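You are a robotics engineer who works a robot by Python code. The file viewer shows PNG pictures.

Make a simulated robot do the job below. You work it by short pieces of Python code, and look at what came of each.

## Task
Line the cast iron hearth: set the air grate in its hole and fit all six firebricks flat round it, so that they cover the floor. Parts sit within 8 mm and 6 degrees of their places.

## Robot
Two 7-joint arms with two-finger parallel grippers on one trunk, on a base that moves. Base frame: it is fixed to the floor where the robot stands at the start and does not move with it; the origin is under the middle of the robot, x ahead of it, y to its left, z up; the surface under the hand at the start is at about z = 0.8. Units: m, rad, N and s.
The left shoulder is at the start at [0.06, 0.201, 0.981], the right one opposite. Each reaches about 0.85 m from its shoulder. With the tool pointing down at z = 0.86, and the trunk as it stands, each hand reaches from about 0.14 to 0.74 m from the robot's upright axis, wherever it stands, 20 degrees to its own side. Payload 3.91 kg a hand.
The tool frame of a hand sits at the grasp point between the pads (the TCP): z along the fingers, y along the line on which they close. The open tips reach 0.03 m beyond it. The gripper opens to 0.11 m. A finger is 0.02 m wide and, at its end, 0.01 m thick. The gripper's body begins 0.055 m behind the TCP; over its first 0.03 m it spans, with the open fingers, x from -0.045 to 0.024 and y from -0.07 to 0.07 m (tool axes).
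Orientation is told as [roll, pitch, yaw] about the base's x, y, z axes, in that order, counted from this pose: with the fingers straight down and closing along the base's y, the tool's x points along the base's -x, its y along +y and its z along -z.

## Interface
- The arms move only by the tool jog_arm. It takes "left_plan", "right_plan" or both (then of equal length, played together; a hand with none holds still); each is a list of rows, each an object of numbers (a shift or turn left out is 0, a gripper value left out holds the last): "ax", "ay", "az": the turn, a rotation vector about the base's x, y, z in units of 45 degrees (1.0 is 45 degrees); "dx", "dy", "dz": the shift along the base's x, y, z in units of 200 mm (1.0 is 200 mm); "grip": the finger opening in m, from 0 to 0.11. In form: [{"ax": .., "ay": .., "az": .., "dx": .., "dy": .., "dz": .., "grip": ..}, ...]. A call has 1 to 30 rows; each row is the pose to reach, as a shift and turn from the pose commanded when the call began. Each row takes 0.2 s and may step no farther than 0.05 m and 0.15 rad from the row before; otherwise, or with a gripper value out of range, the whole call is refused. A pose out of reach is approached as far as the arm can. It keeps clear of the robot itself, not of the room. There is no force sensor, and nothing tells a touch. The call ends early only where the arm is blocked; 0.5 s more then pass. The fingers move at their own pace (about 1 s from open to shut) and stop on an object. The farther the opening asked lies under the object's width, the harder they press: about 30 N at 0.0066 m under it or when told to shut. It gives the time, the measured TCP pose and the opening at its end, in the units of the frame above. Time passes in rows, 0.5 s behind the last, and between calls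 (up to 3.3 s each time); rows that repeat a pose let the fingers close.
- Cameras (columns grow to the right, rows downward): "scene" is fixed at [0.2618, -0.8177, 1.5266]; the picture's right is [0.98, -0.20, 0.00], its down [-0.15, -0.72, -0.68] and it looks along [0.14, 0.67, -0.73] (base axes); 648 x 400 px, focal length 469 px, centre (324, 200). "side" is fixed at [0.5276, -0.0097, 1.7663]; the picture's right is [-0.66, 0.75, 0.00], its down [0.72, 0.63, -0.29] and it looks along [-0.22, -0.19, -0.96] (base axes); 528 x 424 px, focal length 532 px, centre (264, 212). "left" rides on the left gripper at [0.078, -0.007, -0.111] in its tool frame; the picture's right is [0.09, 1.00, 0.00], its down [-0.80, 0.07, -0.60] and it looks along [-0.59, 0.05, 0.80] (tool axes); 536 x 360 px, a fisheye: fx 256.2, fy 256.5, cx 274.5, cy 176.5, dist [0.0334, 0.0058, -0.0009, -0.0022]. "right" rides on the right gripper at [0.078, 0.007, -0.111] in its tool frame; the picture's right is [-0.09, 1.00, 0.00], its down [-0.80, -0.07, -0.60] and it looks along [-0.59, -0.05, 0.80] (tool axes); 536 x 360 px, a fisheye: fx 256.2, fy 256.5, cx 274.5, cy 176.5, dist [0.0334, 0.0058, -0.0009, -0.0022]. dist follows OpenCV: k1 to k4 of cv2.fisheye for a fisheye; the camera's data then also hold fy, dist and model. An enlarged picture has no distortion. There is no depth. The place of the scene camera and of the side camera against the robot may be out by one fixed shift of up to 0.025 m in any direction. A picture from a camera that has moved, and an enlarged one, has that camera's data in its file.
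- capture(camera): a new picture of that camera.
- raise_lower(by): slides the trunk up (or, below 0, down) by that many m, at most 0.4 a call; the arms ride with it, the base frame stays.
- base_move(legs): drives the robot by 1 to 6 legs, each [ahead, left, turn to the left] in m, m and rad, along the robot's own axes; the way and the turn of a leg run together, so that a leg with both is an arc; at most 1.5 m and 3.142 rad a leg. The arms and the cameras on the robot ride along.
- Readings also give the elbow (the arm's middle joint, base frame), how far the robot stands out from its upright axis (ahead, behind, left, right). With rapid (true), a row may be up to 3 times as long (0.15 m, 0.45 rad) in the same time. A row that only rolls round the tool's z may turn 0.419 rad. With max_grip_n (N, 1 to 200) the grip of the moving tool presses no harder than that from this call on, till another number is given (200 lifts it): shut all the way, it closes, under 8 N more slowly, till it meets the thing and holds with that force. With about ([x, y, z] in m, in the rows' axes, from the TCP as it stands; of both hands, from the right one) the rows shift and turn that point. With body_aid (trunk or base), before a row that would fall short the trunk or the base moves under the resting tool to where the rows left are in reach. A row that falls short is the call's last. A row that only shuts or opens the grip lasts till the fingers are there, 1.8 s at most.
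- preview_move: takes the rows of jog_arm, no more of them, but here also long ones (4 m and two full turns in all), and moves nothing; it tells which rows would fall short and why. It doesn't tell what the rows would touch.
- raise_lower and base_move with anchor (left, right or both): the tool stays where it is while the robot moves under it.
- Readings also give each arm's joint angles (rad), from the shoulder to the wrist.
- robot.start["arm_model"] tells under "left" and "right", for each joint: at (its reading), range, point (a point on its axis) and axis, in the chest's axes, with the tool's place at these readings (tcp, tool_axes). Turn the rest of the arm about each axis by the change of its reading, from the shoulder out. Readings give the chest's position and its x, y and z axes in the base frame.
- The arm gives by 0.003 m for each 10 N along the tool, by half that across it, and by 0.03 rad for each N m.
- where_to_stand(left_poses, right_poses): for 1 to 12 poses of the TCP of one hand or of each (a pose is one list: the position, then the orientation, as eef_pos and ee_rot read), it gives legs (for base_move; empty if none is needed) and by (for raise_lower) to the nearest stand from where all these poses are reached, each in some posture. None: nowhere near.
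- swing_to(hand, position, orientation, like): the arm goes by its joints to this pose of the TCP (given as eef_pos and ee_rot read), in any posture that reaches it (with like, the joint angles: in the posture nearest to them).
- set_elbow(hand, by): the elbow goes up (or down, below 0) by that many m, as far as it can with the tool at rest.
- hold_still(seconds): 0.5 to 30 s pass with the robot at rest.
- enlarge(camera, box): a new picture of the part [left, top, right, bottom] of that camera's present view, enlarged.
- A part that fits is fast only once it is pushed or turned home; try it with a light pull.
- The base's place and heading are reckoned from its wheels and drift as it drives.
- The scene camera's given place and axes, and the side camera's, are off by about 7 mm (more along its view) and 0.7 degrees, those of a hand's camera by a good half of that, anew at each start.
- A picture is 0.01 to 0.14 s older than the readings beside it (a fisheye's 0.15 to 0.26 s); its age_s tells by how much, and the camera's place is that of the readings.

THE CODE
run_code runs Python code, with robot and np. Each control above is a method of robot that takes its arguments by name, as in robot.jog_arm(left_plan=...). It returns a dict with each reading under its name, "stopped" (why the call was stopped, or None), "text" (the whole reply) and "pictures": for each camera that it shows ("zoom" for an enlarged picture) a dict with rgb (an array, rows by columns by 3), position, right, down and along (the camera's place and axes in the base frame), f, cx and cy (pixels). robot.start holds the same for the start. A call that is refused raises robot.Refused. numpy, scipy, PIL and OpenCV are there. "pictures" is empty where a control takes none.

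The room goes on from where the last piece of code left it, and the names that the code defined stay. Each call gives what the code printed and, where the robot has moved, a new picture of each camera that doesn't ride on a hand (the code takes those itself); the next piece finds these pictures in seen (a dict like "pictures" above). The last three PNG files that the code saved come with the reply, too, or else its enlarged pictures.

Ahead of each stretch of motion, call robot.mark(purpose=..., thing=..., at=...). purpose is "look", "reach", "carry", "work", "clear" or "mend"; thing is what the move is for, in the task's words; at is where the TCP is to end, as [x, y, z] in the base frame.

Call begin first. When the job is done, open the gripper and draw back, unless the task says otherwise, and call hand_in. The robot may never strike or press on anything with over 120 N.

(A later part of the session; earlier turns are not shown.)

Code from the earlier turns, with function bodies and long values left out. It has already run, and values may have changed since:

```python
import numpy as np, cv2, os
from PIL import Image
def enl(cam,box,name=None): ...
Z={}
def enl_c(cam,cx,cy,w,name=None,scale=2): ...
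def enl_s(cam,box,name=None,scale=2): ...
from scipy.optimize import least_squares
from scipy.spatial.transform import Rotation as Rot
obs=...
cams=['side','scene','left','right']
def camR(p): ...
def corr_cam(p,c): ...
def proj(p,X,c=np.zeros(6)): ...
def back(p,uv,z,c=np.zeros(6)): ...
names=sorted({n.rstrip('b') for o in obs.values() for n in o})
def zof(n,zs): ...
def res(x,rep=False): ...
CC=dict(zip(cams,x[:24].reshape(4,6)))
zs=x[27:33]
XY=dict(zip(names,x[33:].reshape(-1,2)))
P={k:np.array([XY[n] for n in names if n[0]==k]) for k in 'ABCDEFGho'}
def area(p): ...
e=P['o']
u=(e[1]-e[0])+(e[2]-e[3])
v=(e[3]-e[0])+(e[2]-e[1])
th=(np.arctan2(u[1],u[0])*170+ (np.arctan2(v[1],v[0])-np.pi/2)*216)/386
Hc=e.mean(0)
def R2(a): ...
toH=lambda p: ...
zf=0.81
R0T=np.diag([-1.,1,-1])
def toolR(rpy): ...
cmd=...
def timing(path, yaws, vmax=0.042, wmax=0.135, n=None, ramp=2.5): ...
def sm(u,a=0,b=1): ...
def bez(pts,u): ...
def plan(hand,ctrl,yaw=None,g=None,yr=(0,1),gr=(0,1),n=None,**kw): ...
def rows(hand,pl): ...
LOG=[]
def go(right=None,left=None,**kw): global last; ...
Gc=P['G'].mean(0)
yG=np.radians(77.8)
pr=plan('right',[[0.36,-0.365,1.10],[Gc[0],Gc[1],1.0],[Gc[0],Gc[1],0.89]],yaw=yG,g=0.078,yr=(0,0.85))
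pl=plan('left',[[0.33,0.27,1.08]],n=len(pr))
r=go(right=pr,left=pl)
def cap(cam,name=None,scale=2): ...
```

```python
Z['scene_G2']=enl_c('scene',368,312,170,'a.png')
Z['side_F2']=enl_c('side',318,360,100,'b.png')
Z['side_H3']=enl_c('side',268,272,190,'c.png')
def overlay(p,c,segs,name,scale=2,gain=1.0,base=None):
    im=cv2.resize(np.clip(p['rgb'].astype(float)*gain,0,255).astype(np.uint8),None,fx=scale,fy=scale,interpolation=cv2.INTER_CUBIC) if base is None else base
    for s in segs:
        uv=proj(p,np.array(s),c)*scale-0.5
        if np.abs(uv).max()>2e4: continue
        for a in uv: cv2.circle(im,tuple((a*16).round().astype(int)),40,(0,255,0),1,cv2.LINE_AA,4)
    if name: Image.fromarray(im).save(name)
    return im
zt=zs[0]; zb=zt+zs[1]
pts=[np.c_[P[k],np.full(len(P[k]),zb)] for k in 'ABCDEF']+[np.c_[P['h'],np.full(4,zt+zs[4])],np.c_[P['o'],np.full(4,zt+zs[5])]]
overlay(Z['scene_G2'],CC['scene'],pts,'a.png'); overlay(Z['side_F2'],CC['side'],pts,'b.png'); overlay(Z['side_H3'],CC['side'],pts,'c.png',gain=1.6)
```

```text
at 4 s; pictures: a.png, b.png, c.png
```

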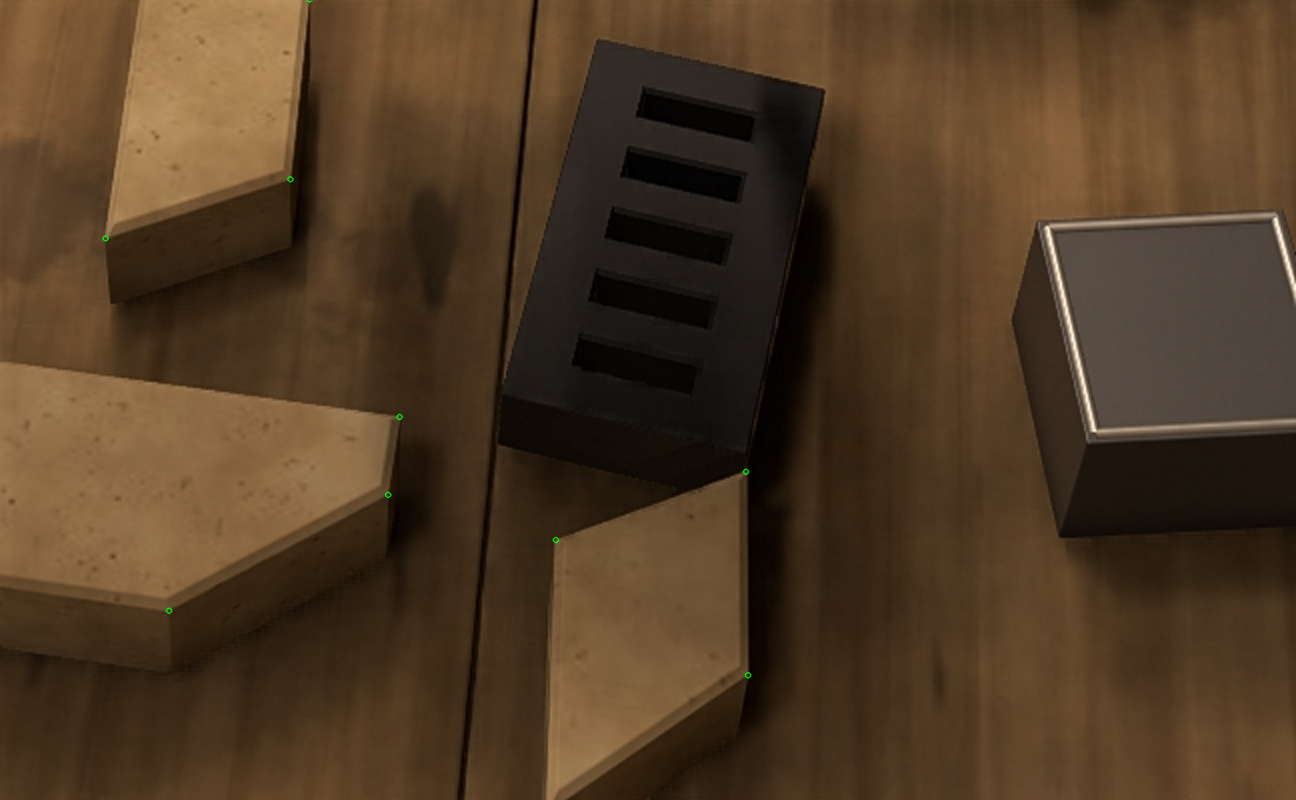

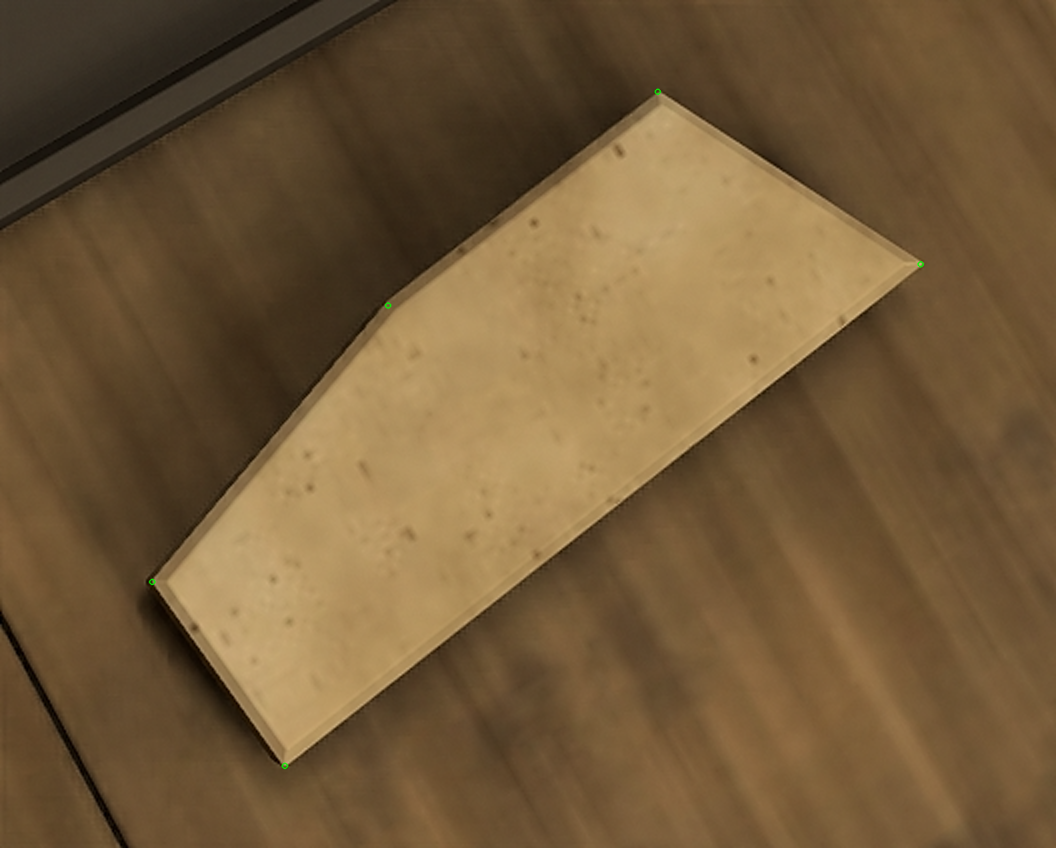

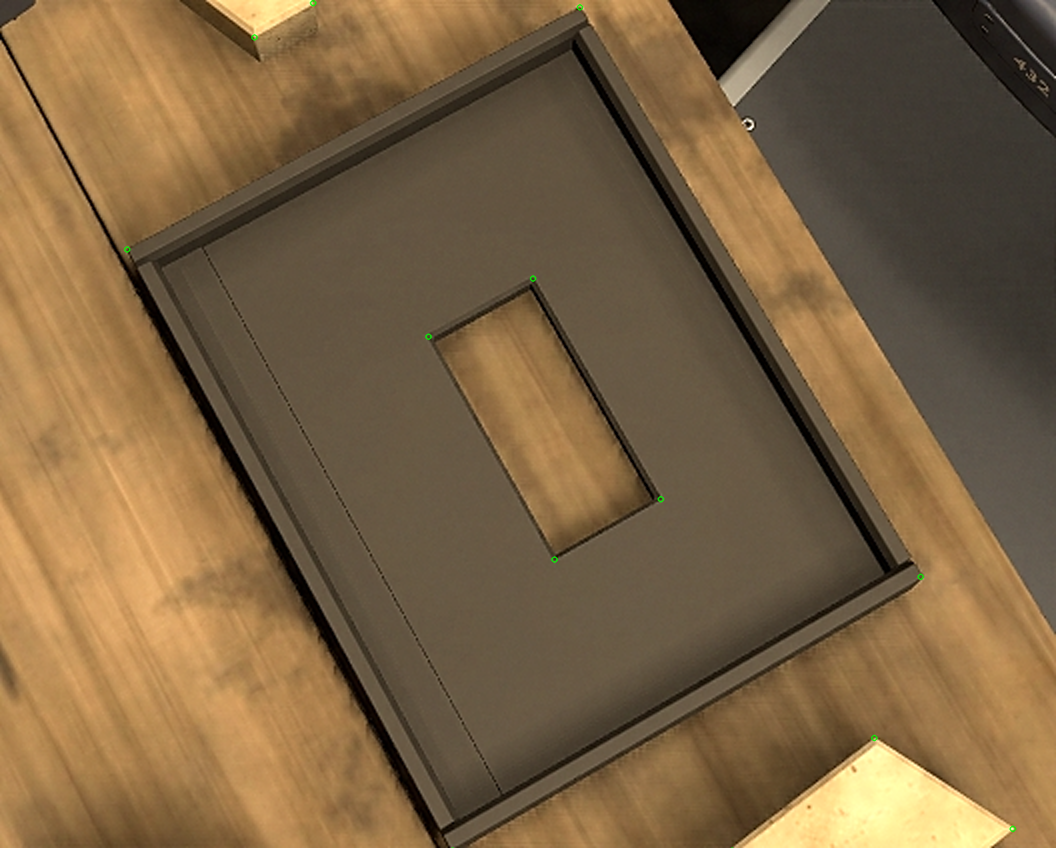

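```python
Z['right_g1G']=enl_s('right',[170,0,300,125],'a.png')
Z['right_g1B']=enl_s('right',[320,10,450,210],'b.png')
Z['side_H4']=enl_c('side',296,290,100,'c.png')
st={'g1':last}
for n,uv in dict(G3=(598,40),G2=(825,89),G1=(746,455),G0=(503,394)).items():
    print(n,back(Z['scene_G2'],np.array(uv)/2,zt+zs[2],CC['scene']).round(4))
```

```text
G3 [ 0.4244 -0.3509  0.8272]
G2 [ 0.4726 -0.3755  0.8272]
G1 [ 0.4272 -0.4631  0.8272]
G0 [ 0.3796 -0.4378  0.8272]
at 4 s; pictures: a.png, b.png, c.png
```

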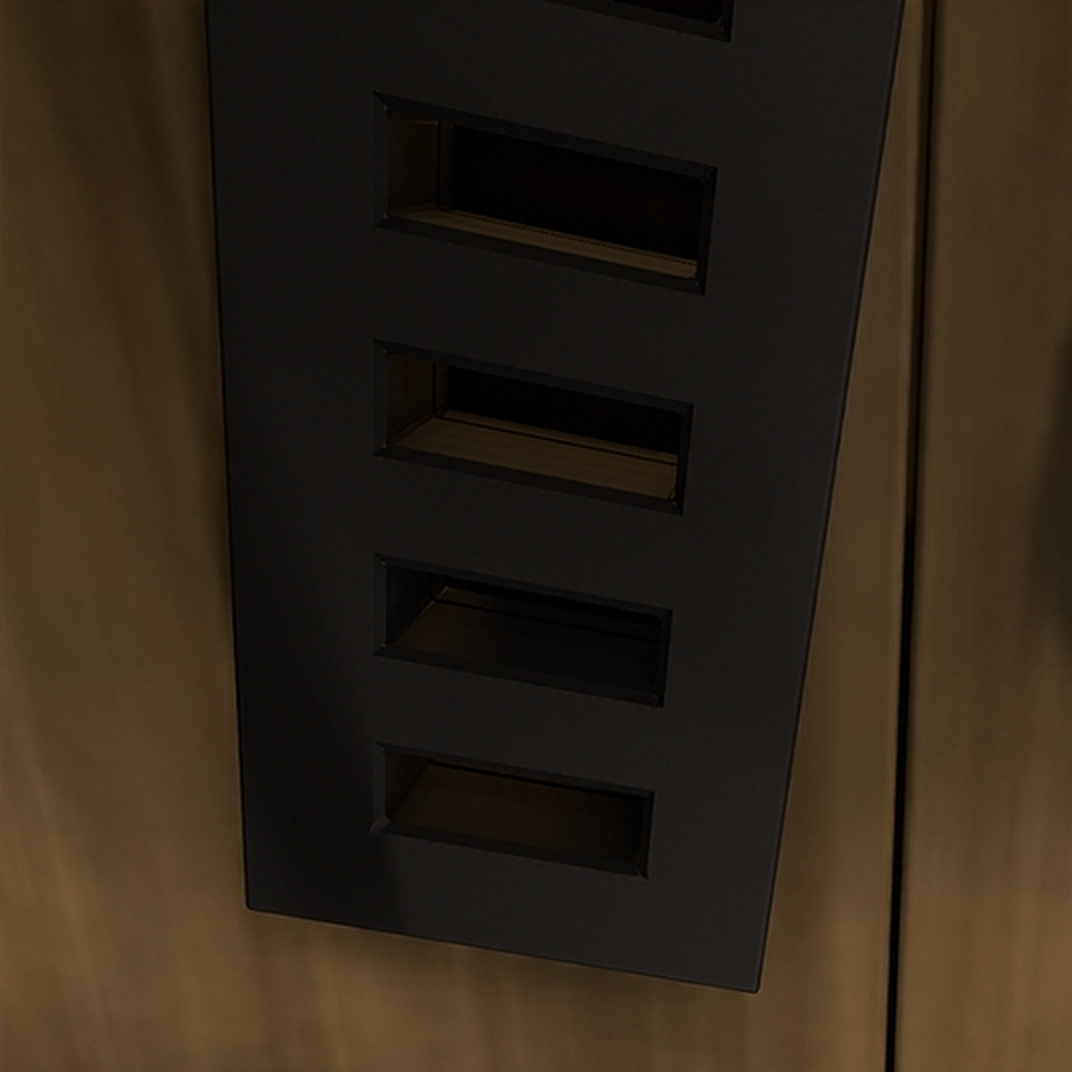

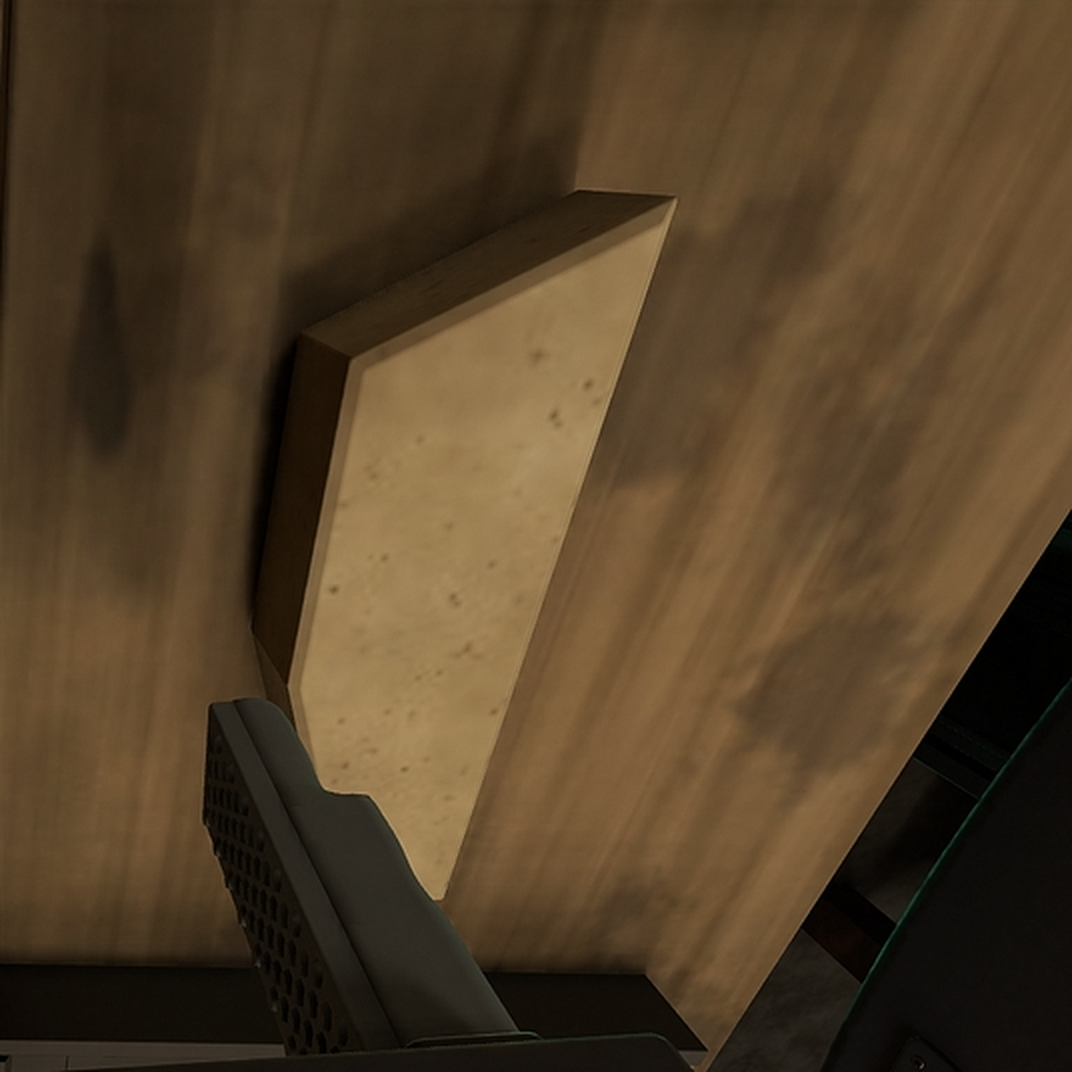

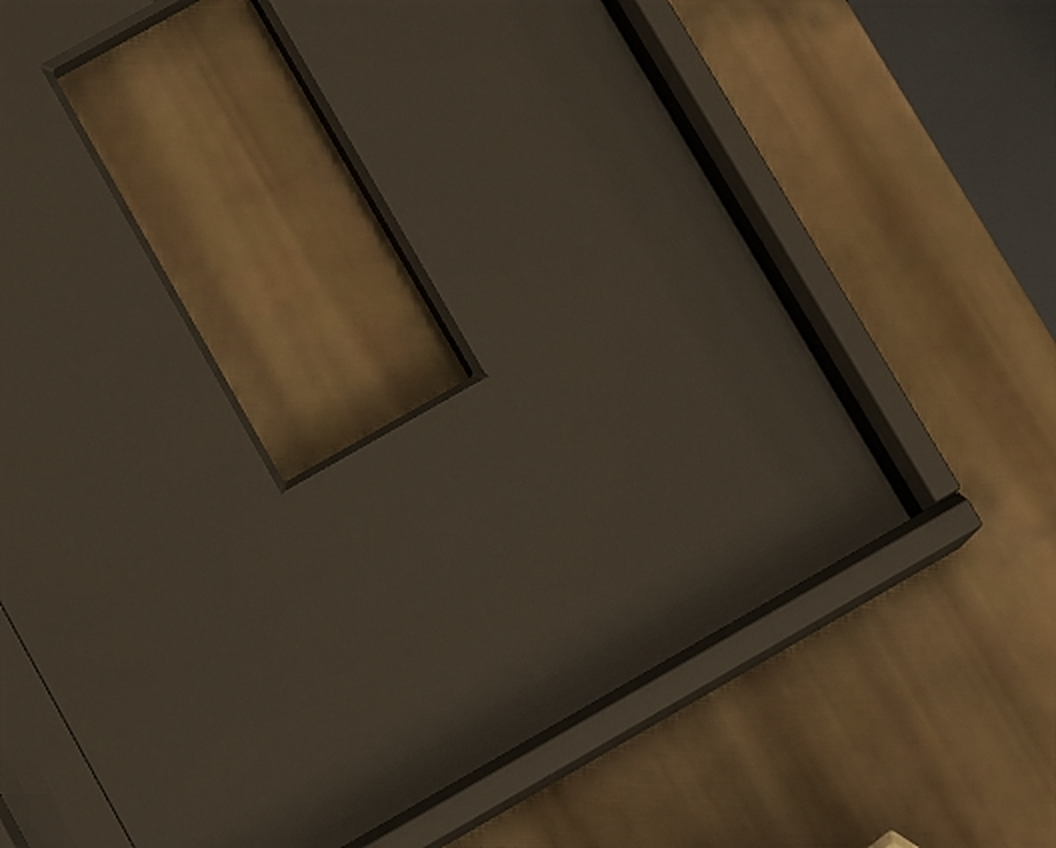

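```python
obs['side_F2']=dict(F0=(921,264),F1=(659,92),F2=(388,306),F3=(153,582),F4=(285,766))
obs['side_H4']=dict(h1=(41,68),h2=(283,492),h3=(487,376),o3=(981,524))
obs['scene_G2']=dict(K3=(598,40),K2=(825,89),K1=(746,455),K0=(503,394))
obs['scene_g1']=dict(K3=(706,559),K2=(1028,629))
obs['right_g1']=dict(K2=(108,353),K3=(441,407),B1=(913,96),B1b=(862,67))
obs['right_g1G']=dict(K2=(247,908),K3=(759,992))
obs['right_g1B']=dict(B0=(677,198),B1=(351,357),B2=(287,684),B4=(444,899),B0b=(578,190),B1b=(301,333),B2b=(252,628))
obs['scene_EF'].pop('E1'); obs['scene_H'].pop('o0b'); obs['scene_H'].pop('o1b')
obs['side_G']['G3']=(847,554)
station={k:'s0' for k in obs if k.startswith('right')}
for k in ['right_g1','right_g1G','right_g1B','scene_g1']: station[k]='g1'
st['s0']=robot.start
tipobs=[('right_g1','g1',(1,-1),(208,503)),('right_g1','g1',(-1,-1),(241,613)),('right_g1','g1',(1,1),(767,457)),('right_g1','g1',(-1,1),(759,578)),
 ('scene_g1','g1',(1,1),(421,449)),('scene_g1','g1',(1,-1),(914,449)),
 ('right_BG','s0',(1,1),(850,742)),('right_BG','s0',(-1,1),(827,935)),('right_AC','s0',(1,-1),(314,909)),('right_AC','s0',(-1,-1),(360,1035))]
def tool_read(s): return np.array(s['right_eef_pos']),toolR(s['right_ee_rot'])
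# nominal camera in tool frame
tc=[];Rc=[]
for k in ['right_BG','right_g1']:
    t,R=tool_read(st[station[k]]); tc.append(R.T@(Z[k]['position']-t)); Rc.append(camR(Z[k])@R)
print(np.round(tc,4)); print(np.round(Rc,4))
```

```text
[[ 0.0782  0.007  -0.1114]
 [ 0.0772  0.0079 -0.1121]]
[[[-8.780e-02  9.961e-01 -7.000e-04]
  [-8.006e-01 -7.100e-02 -5.949e-01]
  [-5.927e-01 -5.170e-02  8.038e-01]]

 [[-8.950e-02  9.960e-01 -1.400e-03]
  [-7.992e-01 -7.270e-02 -5.967e-01]
  [-5.944e-01 -5.230e-02  8.025e-01]]]
at 4 s; pictures: none, as the robot has not moved
```

```python
tc0=np.mean(tc,0); U,S_,Vt=np.linalg.svd(np.mean(Rc,0)); Rc0=U@Vt
def pj(p,t,R,X):
    Y=(np.atleast_2d(X)-t)@R.T
    return np.c_[p['f']*Y[:,0]/Y[:,2]+p['cx'],p['f']*Y[:,1]/Y[:,2]+p['cy']]
def tool_pose(s,d):
    t,R=tool_read(s); return t+d[:3],Rot.from_rotvec(d[3:6]).as_matrix()@R
def hand_cam(t,R,c):
    return t+R@(tc0+c[:3]), Rot.from_rotvec(c[3:6]).as_matrix()@Rc0@R.T
names=sorted({n.rstrip('b') for o in obs.values() for n in o})
def zof(n,zs):
    zt,hb,hg,hgb,hh,ho=zs
    if n[0] in 'GK': return zt+(hgb if n.endswith('b') else hg)
    if n.endswith('b'): return zt
    return zt+{'h':hh,'o':ho}.get(n[0],hb)
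xy0=[]
for n in names:
    if n in XY: xy0.append(XY[n]); continue
    for k,o in obs.items():
        if n in o: xy0.append(back(Z[k],np.array(o[n])/2,zof(n,zs))[:2]); break
sts=['s0','g1']
x0=np.r_[CC['side'],CC['scene'],CC['left'],np.zeros(6),np.zeros(3),zs,0.01,0.0,np.zeros(6*len(sts)),np.ravel(xy0)]
def unpack(x):
    C=dict(zip(cams,x[:24].reshape(4,6))); sh=x[24:27]; zs=x[27:33]; fw,fy=x[33:35]
    D=dict(zip(sts,x[35:35+6*len(sts)].reshape(-1,6))); xy=dict(zip(names,x[35+6*len(sts):].reshape(-1,2)))
    return C,sh,zs,fw,fy,D,xy
def cam_of(k,C,D):
    cn=k.split('_')[0]
    if cn=='right': return hand_cam(*tool_pose(st[station[k]],D[station[k]]),C['right'])
    return corr_cam(Z[k],C[cn])
def res(x,rep=False):
    C,sh,zs,fw,fy,D,xy=unpack(x); r=[]
    for k,o in obs.items():
        t,R=cam_of(k,C,D)
        X=np.array([np.r_[xy[n.rstrip('b')],zof(n,zs)] for n in o]); e=pj(Z[k],t,R,X)*2-np.array(list(o.values()))
        if rep:
            for n,ee in zip(o,e):
                if np.hypot(*ee)>3: print(k,n,ee.round(1))
        r+=list(e.ravel()/1.5)
    for k,s,(a,b),uv in tipobs:
        t,R=cam_of(k,C,D); tt,RR=tool_pose(st[s],D[s])
        X=tt+RR@np.array([a*fw,b*(st[s]['right_finger_gap']/2+fy),0.03]); e=pj(Z[k],t,R,X)[0]*2-uv
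        if rep: print('tip',k,a,b,e.round(1))
        r+=list(e/2.5)
    for cn in cams:
        c=C[cn]
        if cn in('side','scene'): r+=list((c[:3]-sh)/0.005)+list(c[3:]/0.008)
        else: r+=list(c[:3]/0.003)+list(c[3:]/0.005)
    for d in D.values(): r+=list(d[:3]/0.001)+list(d[3:]/0.002)
    r+=list(sh/0.015)+[(fw-0.0097)/0.0005,fy/0.0005]
    return np.array(r)
sol=least_squares(res,x0,loss='soft_l1',x_scale=0.01); x=sol.x
print('rms',np.sqrt(np.mean(res(x,True)**2)))
CC,sh,zs,fw,fy,DD,XY=unpack(x)
for k in CC: print(k,CC[k].round(4))
print(zs.round(4),fw,fy); print({k:v.round(4) for k,v in DD.items()})
P={k:np.array([XY[n] for n in names if n[0]==k]) for k in 'ABCDEFGKho'}
for k,p in P.items():
    e=np.roll(p,-1,0)-p; L=np.hypot(*e.T); a=np.degrees(np.arctan2(e[:,1],e[:,0]))
    print(k,'mean',p.mean(0).round(4),'len',(L*1000).round(1),'dir',a.round(1))
```

```text
side_B B1 [-0.9 -3.1]
side_B B2b [1.9 3.2]
scene_BG B2 [1.1 3.2]
scene_BG G1b [-3.6 -0.3]
right_BG B2 [-4.  -1.1]
side_C C3b [ 2.8 -4.2]
right_H h1 [-1.8  3.9]
side_H2 o2 [ 0.1 -3.8]
left_H h1 [-3.2  0.8]
tip right_g1 1 -1 [1.9 0.6]
tip right_g1 -1 -1 [0.5 1.4]
tip right_g1 1 1 [-0.8  1. ]
tip right_g1 -1 1 [ 0.3 -2.8]
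tip scene_g1 1 1 [ 1.4 -0.5]
tip scene_g1 1 -1 [-1.   1.3]
tip right_BG 1 1 [ 1.1 -0.4]
tip right_BG -1 1 [-0.6 -0.6]
tip right_AC 1 -1 [-0.7 -1.1]
tip right_AC -1 -1 [-1.  2.]
rms 0.6727754672914281
side [-0.0007 -0.002  -0.014   0.0003  0.0018  0.0076]
scene [-0.0041 -0.0047 -0.0102  0.0164 -0.0008 -0.0044]
left [-0.0012 -0.0008  0.0021 -0.0098  0.0057  0.003 ]
right [-0.0005  0.0022  0.0039  0.0029  0.0051  0.0007]
[0.8017 0.0274 0.0263 0.0051 0.0093 0.0248] 0.009541661061174364 0.0005275105541542707
{'s0': array([ 0.0004, -0.0005,  0.    , -0.0006, -0.0006, -0.0001]), 'g1': array([-0.0002,  0.0006, -0.0002,  0.    ,  0.0003, -0.0008])}
A mean [ 0.2999 -0.4423] len [ 56.1  55.2  52.8  18.7 116.9] dir [-89.  -20.7  18.1  69.8 159.2]
B mean [ 0.3397 -0.3239] len [ 44.2  50.9  50.6  22.5 116.9] dir [   8.7   73.1   93.8  164.  -106.7]
C mean [ 0.3961 -0.4944] len [51.4 46.2 44.2 59.5] dir [  22.5   73.8 -170.9 -106.3]
D mean [ 0.5498 -0.3089] len [44.8 63.8 88.9 56.1] dir [ -31.9   27.2  148.  -110.3]
E mean [ 0.5798 -0.0788] len [51.6 57.7 33.5 72.3 64. ] dir [  73.8   95.6  164.1 -106.3  -46.9]
F mean [0.4489 0.0319] len [ 49.   55.5  56.7  34.1 127.9] dir [-8.140e+01 -1.100e+01 -1.000e-01  7.860e+01  1.684e+02]
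G mean [ 0.418  -0.3398] len [53.8 97.7 53.6 97.6] dir [ -12.2   77.9  167.9 -102.2]
K mean [ 0.4255 -0.4051] len [53.6 98.2 54.1 97.4] dir [ -27.9   62.6  152.9 -117.1]
h mean [ 0.3845 -0.1216] len [39.3 83.  39.3 82.9] dir [ -18.6   71.4  161.5 -108.6]
o mean [ 0.3907 -0.127 ] len [168.1 215.3 167.7 214.6] dir [ -18.7   71.4  161.6 -108.7]
at 4 s; pictures: none, as the robot has not moved
```

```python
Kc=P['K'].mean(0); yK=np.radians(62.7)
pr=plan('right',[[Kc[0],Kc[1],0.892],[Kc[0],Kc[1],0.885],[Kc[0],Kc[1],0.842]],yaw=yK,yr=(0,0.55),vmax=0.022)
print(len(pr))
robot.mark(purpose='reach',thing='air grate',at=[float(Kc[0]),float(Kc[1]),0.842])
r=go(right=pr); st['g2']=r
Z['right_g2']=enl_s('right',[150,0,400,250],'b.png')
Z['scene_g2']=enl_c('scene',368,292,130,'c.png')
```

```text
8
stopped None t 5.8 pos [0.4257, -0.4047, 0.842] err mm [0.2 0.4 0. ] rot [0.004, -0.002, 1.093] cmd yaw 1.0943 gap 0.078 q [0.065, 0.471, -0.485, 1.73, -0.126, 0.827, -1.501] chest [0.0008, 0.0002, 0.9808]
at 6 s; pictures: scene, side, b.png, c.png
```

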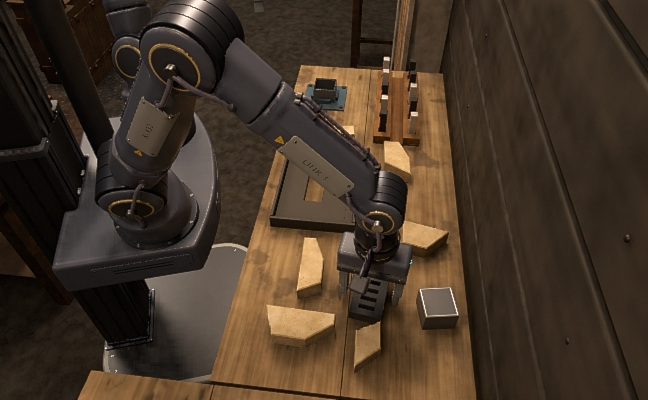

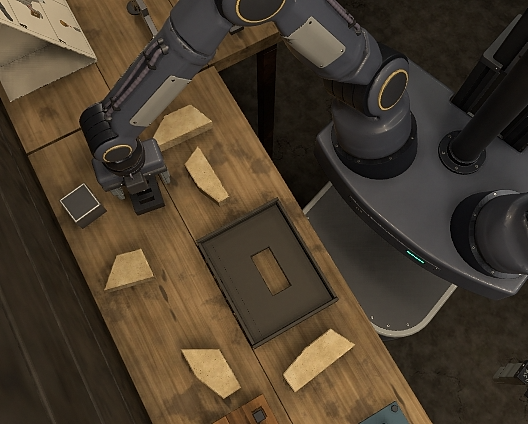

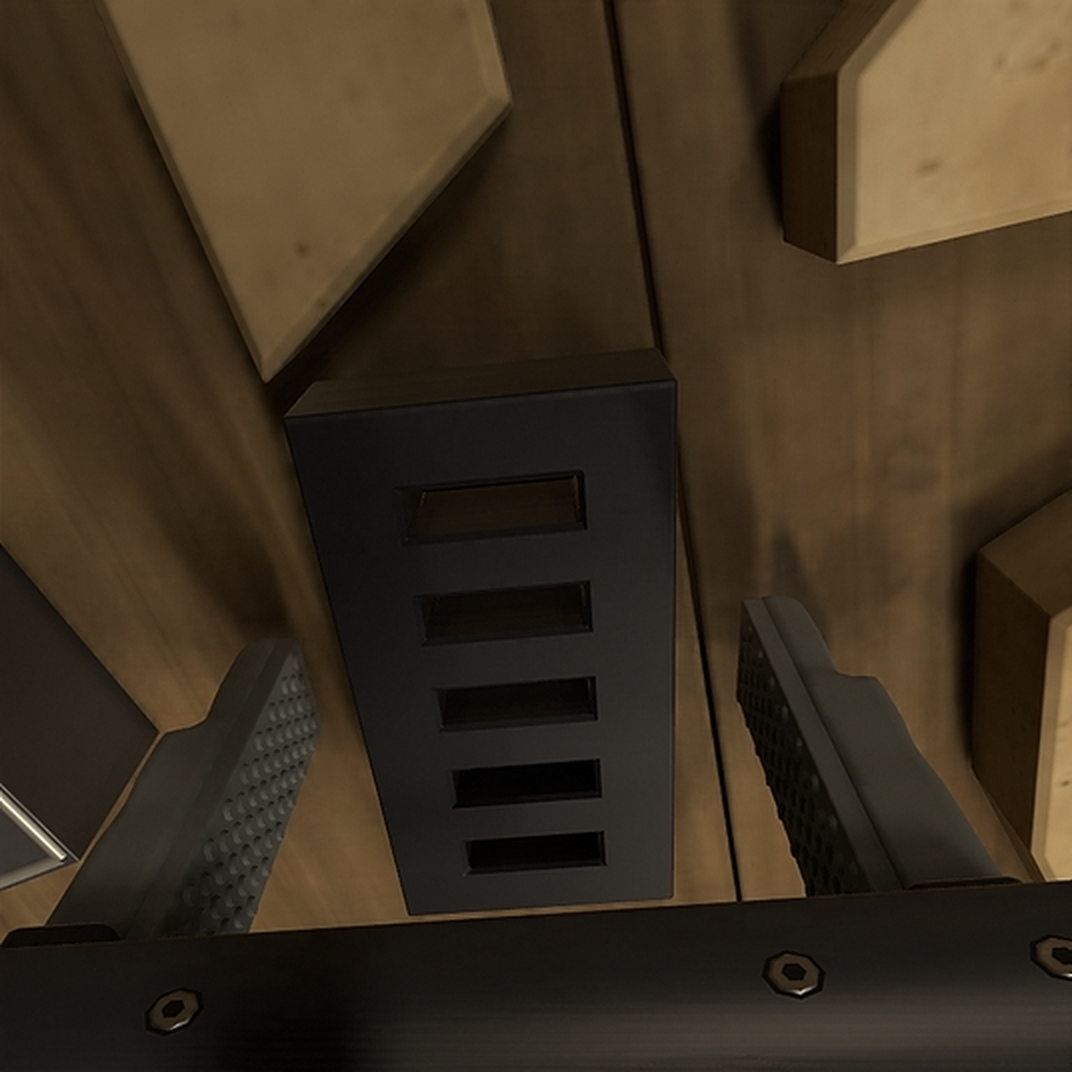

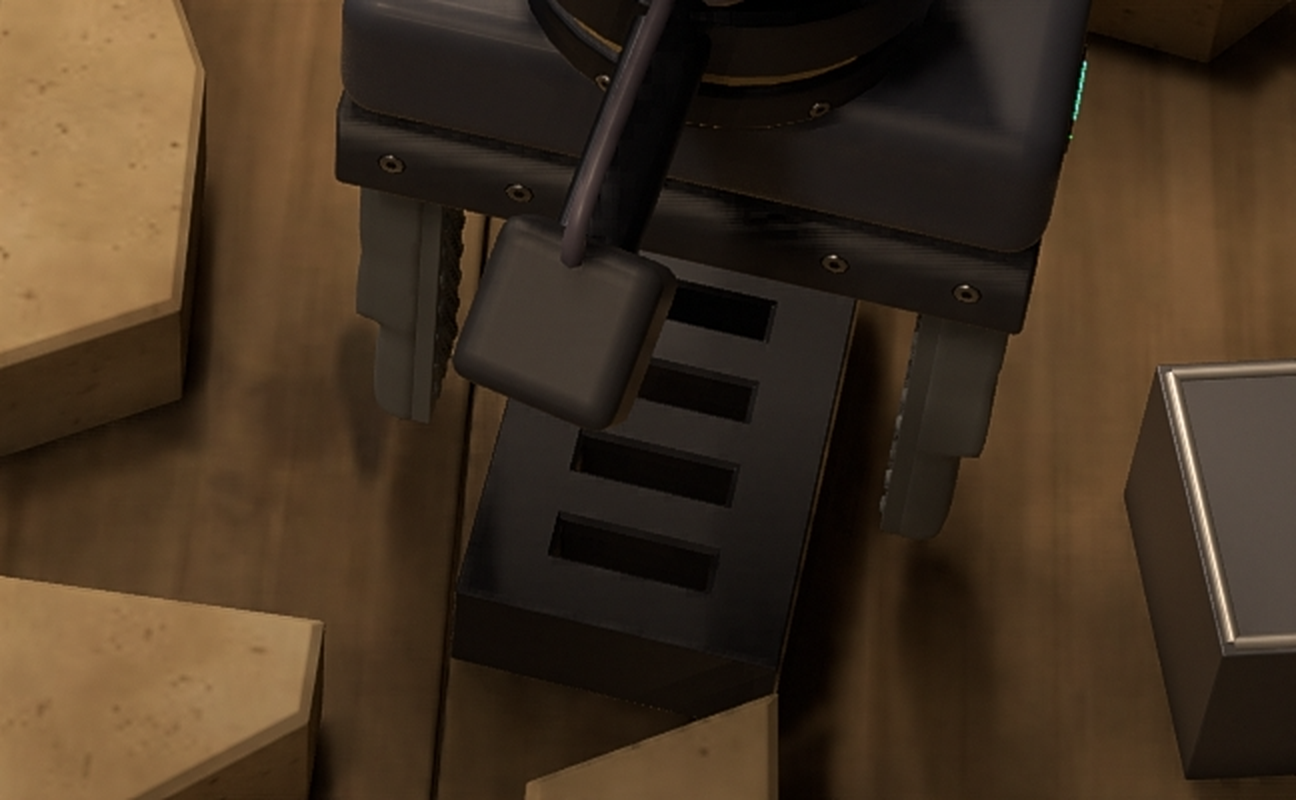

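```python
obs['right_g2']=dict(K1=(285,418),K0=(677,380),K2=(410,914),K3=(673,897),K1b=(315,383),K0b=(657,348),C2=(267,382),C3=(513,104),A4=(837,264),A3=(838,71),A4b=(785,240),A3b=(785,79),B1=(1050,617),B1b=(979,551))
station['right_g2']='g2'
tipobs+= [('scene_g2','g2',(1,1),(429,423)),('scene_g2','g2',(1,-1),(884,531))]
def bundle(rep=True):
    global sts,CC,sh,zs,fw,fy,DD,XY,P,Hc,th,zt,zb
    sts=sorted(set(station.values())|{t[1] for t in tipobs})
    x0=np.r_[np.ravel([CC[c] for c in cams]),sh,zs,fw,fy,np.ravel([DD.get(s,np.zeros(6)) for s in sts]),np.ravel([XY[n] for n in names])]
    x=least_squares(res,x0,loss='soft_l1',x_scale=0.01).x
    print('rms',np.sqrt(np.mean(res(x,rep)**2)))
    CC,sh,zs,fw,fy,DD,XY=unpack(x)
    P={k:np.array([XY[n] for n in names if n[0]==k]) for k in 'ABCDEFGKho'}
    e=P['o']; u=(e[1]-e[0])+(e[2]-e[3]); v=(e[3]-e[0])+(e[2]-e[1])
    th=(np.arctan2(u[1],u[0])*170+(np.arctan2(v[1],v[0])-np.pi/2)*216)/386; Hc=e.mean(0); zt=zs[0]; zb=zt+zs[1]
    for k in CC: print(k,CC[k].round(4))
    print(zs.round(4),round(fw,4),round(fy,4)); print({k:(v*1000).round(1) for k,v in DD.items()}); print('hearth',Hc.round(4),np.degrees(th).round(2),'hole',P['h'].mean(0).round(4),'K',P['K'].mean(0).round(4))
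bundle(False)
def setgrip(g,n=1):
    c=cmd['right']; return go(right=[(c['p'].copy(),c['yaw'],g)]*n)
r=setgrip(0.0)
```

```text
rms 0.7095382256057088
side [-0.0001 -0.0011 -0.0121  0.0001  0.0019  0.0078]
scene [-0.0044 -0.0063 -0.0089  0.0164 -0.001  -0.0042]
left [-0.0012 -0.0002  0.0024 -0.0098  0.0058  0.0032]
right [0.     0.0023 0.0031 0.0037 0.0052 0.0007]
[0.801  0.0274 0.0263 0.0051 0.0093 0.0249] 0.0096 0.0008
{'g1': array([ 0. ,  0.6, -1.2, -0.2,  0.2, -0.7]), 'g2': array([-0.3,  0.1,  1.7,  0.7, -0.1, -0.3]), 's0': array([ 0.4, -0.8, -0.3, -0.7, -0.3,  0.1])}
hearth [ 0.3908 -0.1266] -18.62 hole [ 0.3846 -0.1213] K [ 0.4257 -0.4055]
stopped None t 7.0 pos [0.4257, -0.4044, 0.8423] err mm [0.2 0.7 0.3] rot [0.004, -0.002, 1.093] cmd yaw 1.0943 gap 0.0542 q [0.065, 0.471, -0.485, 1.728, -0.127, 0.829, -1.499] chest [0.0009, 0.0002, 0.9808]
at 7 s; pictures: scene, side
```

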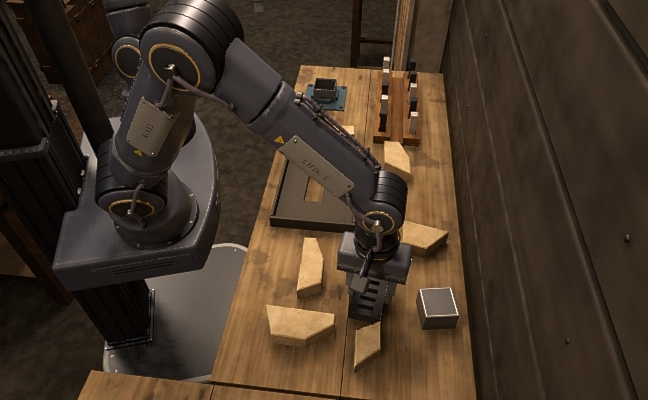

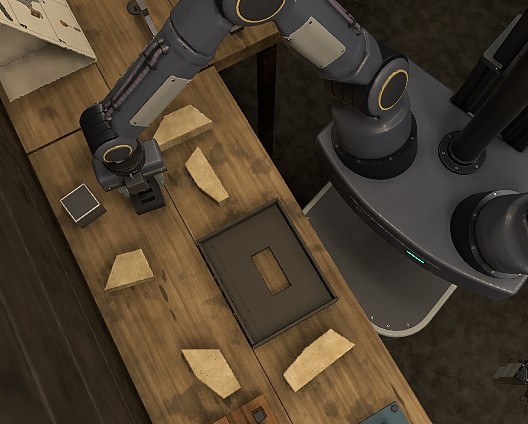

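```python
st['g3']=last
Z['right_g3']=enl_s('right',[150,0,400,250],'b.png')
print(Z['right_g3']['position'],Z['right_g2']['position'])
Z['scene_g3']=enl_c('scene',368,292,130,'c.png')
```

```text
[ 0.3835 -0.4703  0.9558] [ 0.3834 -0.4704  0.9555]
at 7 s; pictures: b.png, c.png
```

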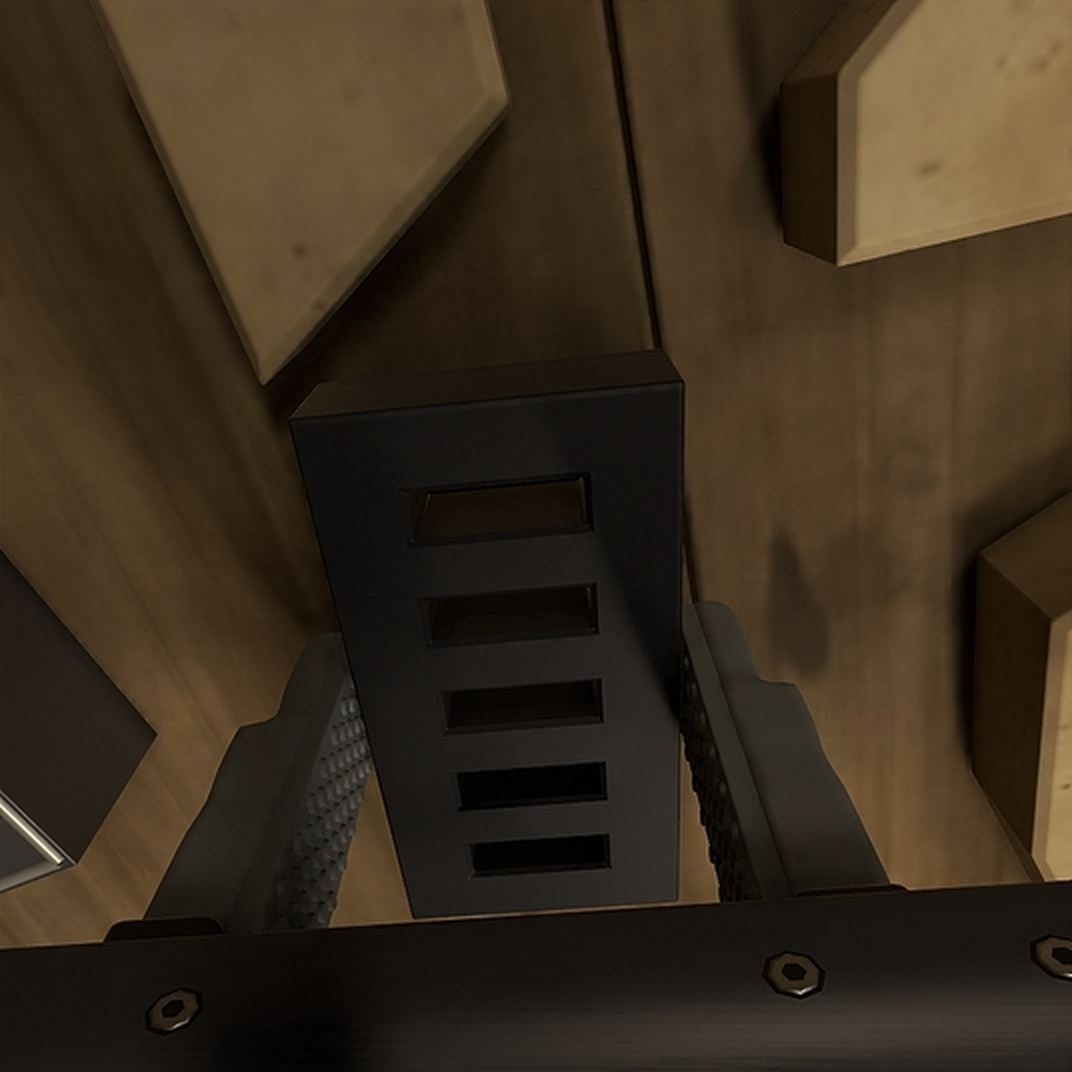

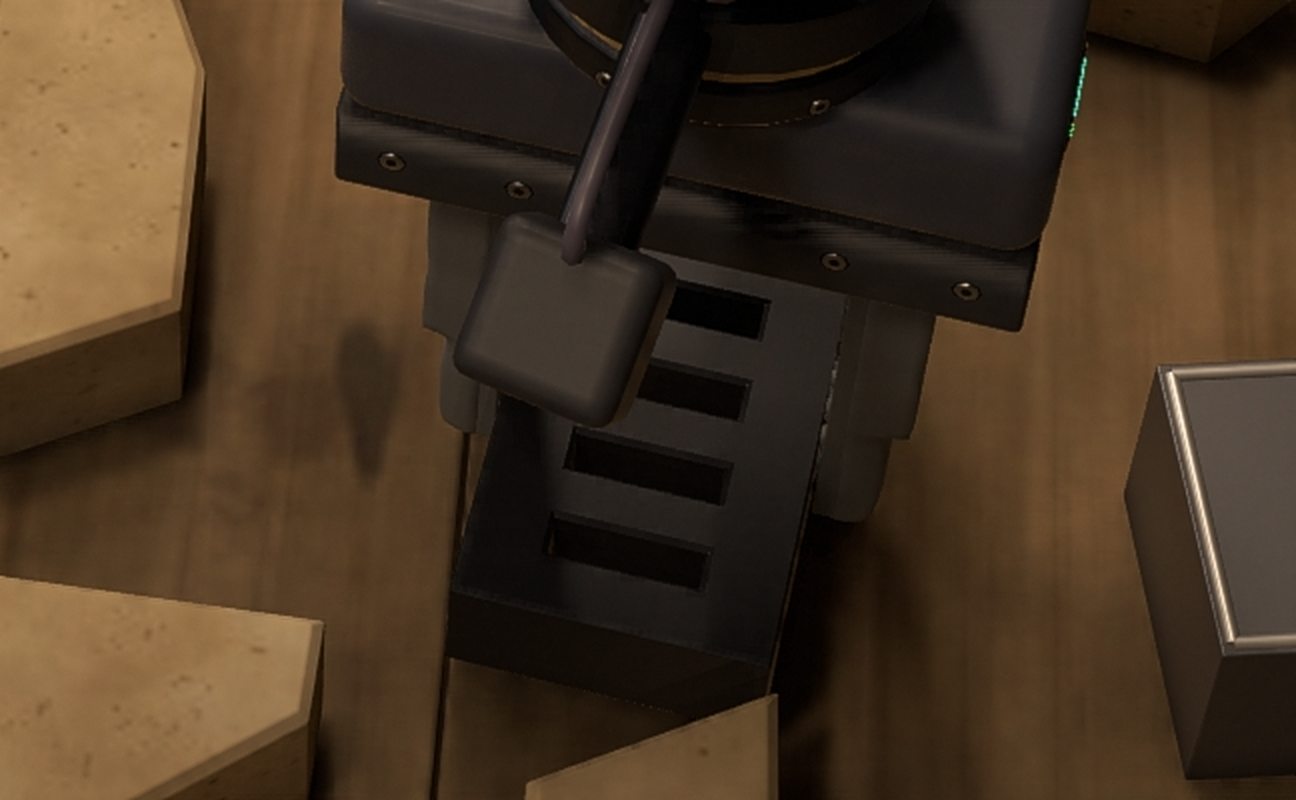

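```python
obs.pop('right_g2'); station.pop('right_g2')
obs['right_g3']=dict(C2=(264,385),C3=(510,105),A4=(838,266),A3=(838,73),A4b=(785,242),A3b=(785,81),B1=(1051,619),B1b=(980,552)); station['right_g3']='g3'
bundle(False)
def bk(p,t,R,uv,z):
    d=np.array([(uv[0]/2-p['cx'])/p['f'],(uv[1]/2-p['cy'])/p['f'],1])@R
    return t+d*(z-t[2])/d[2]
t,R=cam_of('right_g3',CC,DD); tt,RR=tool_pose(st['g3'],DD['g3'])
Gw=np.array([bk(Z['right_g3'],t,R,uv,zt+zs[2]) for uv in [(684,381),(290,421),(414,917),(679,901)]])
Gt=(Gw-tt)@RR; print((Gt*1000).round(1),(Gt.mean(0)*1000).round(1))
def timing(path,yaws,vmax=0.042,wmax=0.135,n=None,ramp=2.5,rout=4):
    ds=np.maximum(np.linalg.norm(np.diff(path,axis=0),axis=1)/vmax,np.abs(np.diff(yaws))/wmax)+1e-9
    s=np.r_[0,np.cumsum(ds)]; S=s[-1]
    if n is None: n=int(np.ceil(S+ramp/2+rout/2))
    n=max(n,2); t=np.linspace(0,n,2001); k=min(1,n/(ramp+rout))
    v=sm(t,0,ramp*k)*sm(n-t,0,rout*k); c=np.r_[0,np.cumsum((v[1:]+v[:-1])/2)]; c*=S/c[-1]
    return np.interp(np.interp(np.arange(1,n+1),t,c),s,np.linspace(0,1,len(path)))
hc=P['h'].mean(0); yH=th+np.pi/2
c=cmd['right']['p']
pr=plan('right',[[c[0],c[1],0.93],[c[0],c[1],0.95],[hc[0],hc[1],0.96],[hc[0],hc[1],0.94],[hc[0],hc[1],0.860]],yaw=yH,yr=(0.2,0.8),vmax=0.036)
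for p,y,g in pr: print(p.round(3),round(y,3),g)
```

```text
rms 0.6803335744565384
side [-0.0001 -0.0012 -0.012   0.0003  0.0017  0.0078]
scene [-0.0041 -0.0062 -0.0089  0.0164 -0.0008 -0.0042]
left [-0.001   0.      0.0023 -0.0098  0.0057  0.0032]
right [0.0001 0.0023 0.0033 0.0044 0.0055 0.0007]
[0.8009 0.0274 0.0263 0.0051 0.0093 0.0249] 0.0096 0.0008
{'g1': array([ 0.2,  0.7, -1.1, -0.3,  0.2, -0.7]), 'g2': array([-0.1, -0. ,  0.1,  0. ,  0. , -0. ]), 'g3': array([-0.3, -0. ,  0.9,  0.7, -0.4, -0.4]), 's0': array([ 0.4, -0.6, -0.3, -0.5, -0.1,  0.3])}
hearth [ 0.391  -0.1264] -18.62 hole [ 0.3848 -0.1211] K [ 0.4259 -0.4054]
[[ 49.6  27.1  15.9]
 [ 49.4 -26.9  15.7]
 [-48.6 -26.9  16. ]
 [-48.9  27.5  16.2]] [ 0.4  0.2 15.9]
[ 0.425 -0.405  0.846] 1.094 0.0
[ 0.425 -0.404  0.868] 1.094 0.0
[ 0.424 -0.395  0.899] 1.094 0.0
[ 0.42  -0.369  0.921] 1.112 0.0
[ 0.416 -0.338  0.932] 1.132 0.0
[ 0.411 -0.305  0.939] 1.15 0.0
[ 0.406 -0.272  0.942] 1.166 0.0
[ 0.402 -0.238  0.943] 1.182 0.0
[ 0.397 -0.205  0.941] 1.199 0.0
[ 0.392 -0.172  0.935] 1.218 0.0
[ 0.388 -0.141  0.921] 1.242 0.0
[ 0.385 -0.124  0.895] 1.246 0.0
[ 0.385 -0.121  0.873] 1.246 0.0
[ 0.385 -0.121  0.862] 1.246 0.0
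[ 0.385 -0.121  0.86 ] 1.246 0.0
at 7 s; pictures: none, as the robot has not moved
```

```python
robot.mark(purpose='carry',thing='air grate',at=[float(hc[0]),float(hc[1]),0.846])
r=go(right=pr); st['g4']=r
Z['right_g4']=enl_s('right',[110,0,440,250],'b.png')
Z['scene_g4']=enl_c('scene',317,192,130,'c.png')
```

```text
stopped None t 10.3 pos [0.3832, -0.1224, 0.8615] err mm [-1.6 -1.3  1.5] rot [-0.002, 0.003, 1.243] cmd yaw 1.2459 gap 0.0542 q [-0.548, 0.482, -0.281, 2.035, -0.305, 0.768, -0.719] chest [0.0024, -0.0003, 0.982]
at 10 s; pictures: scene, side, b.png, c.png
```

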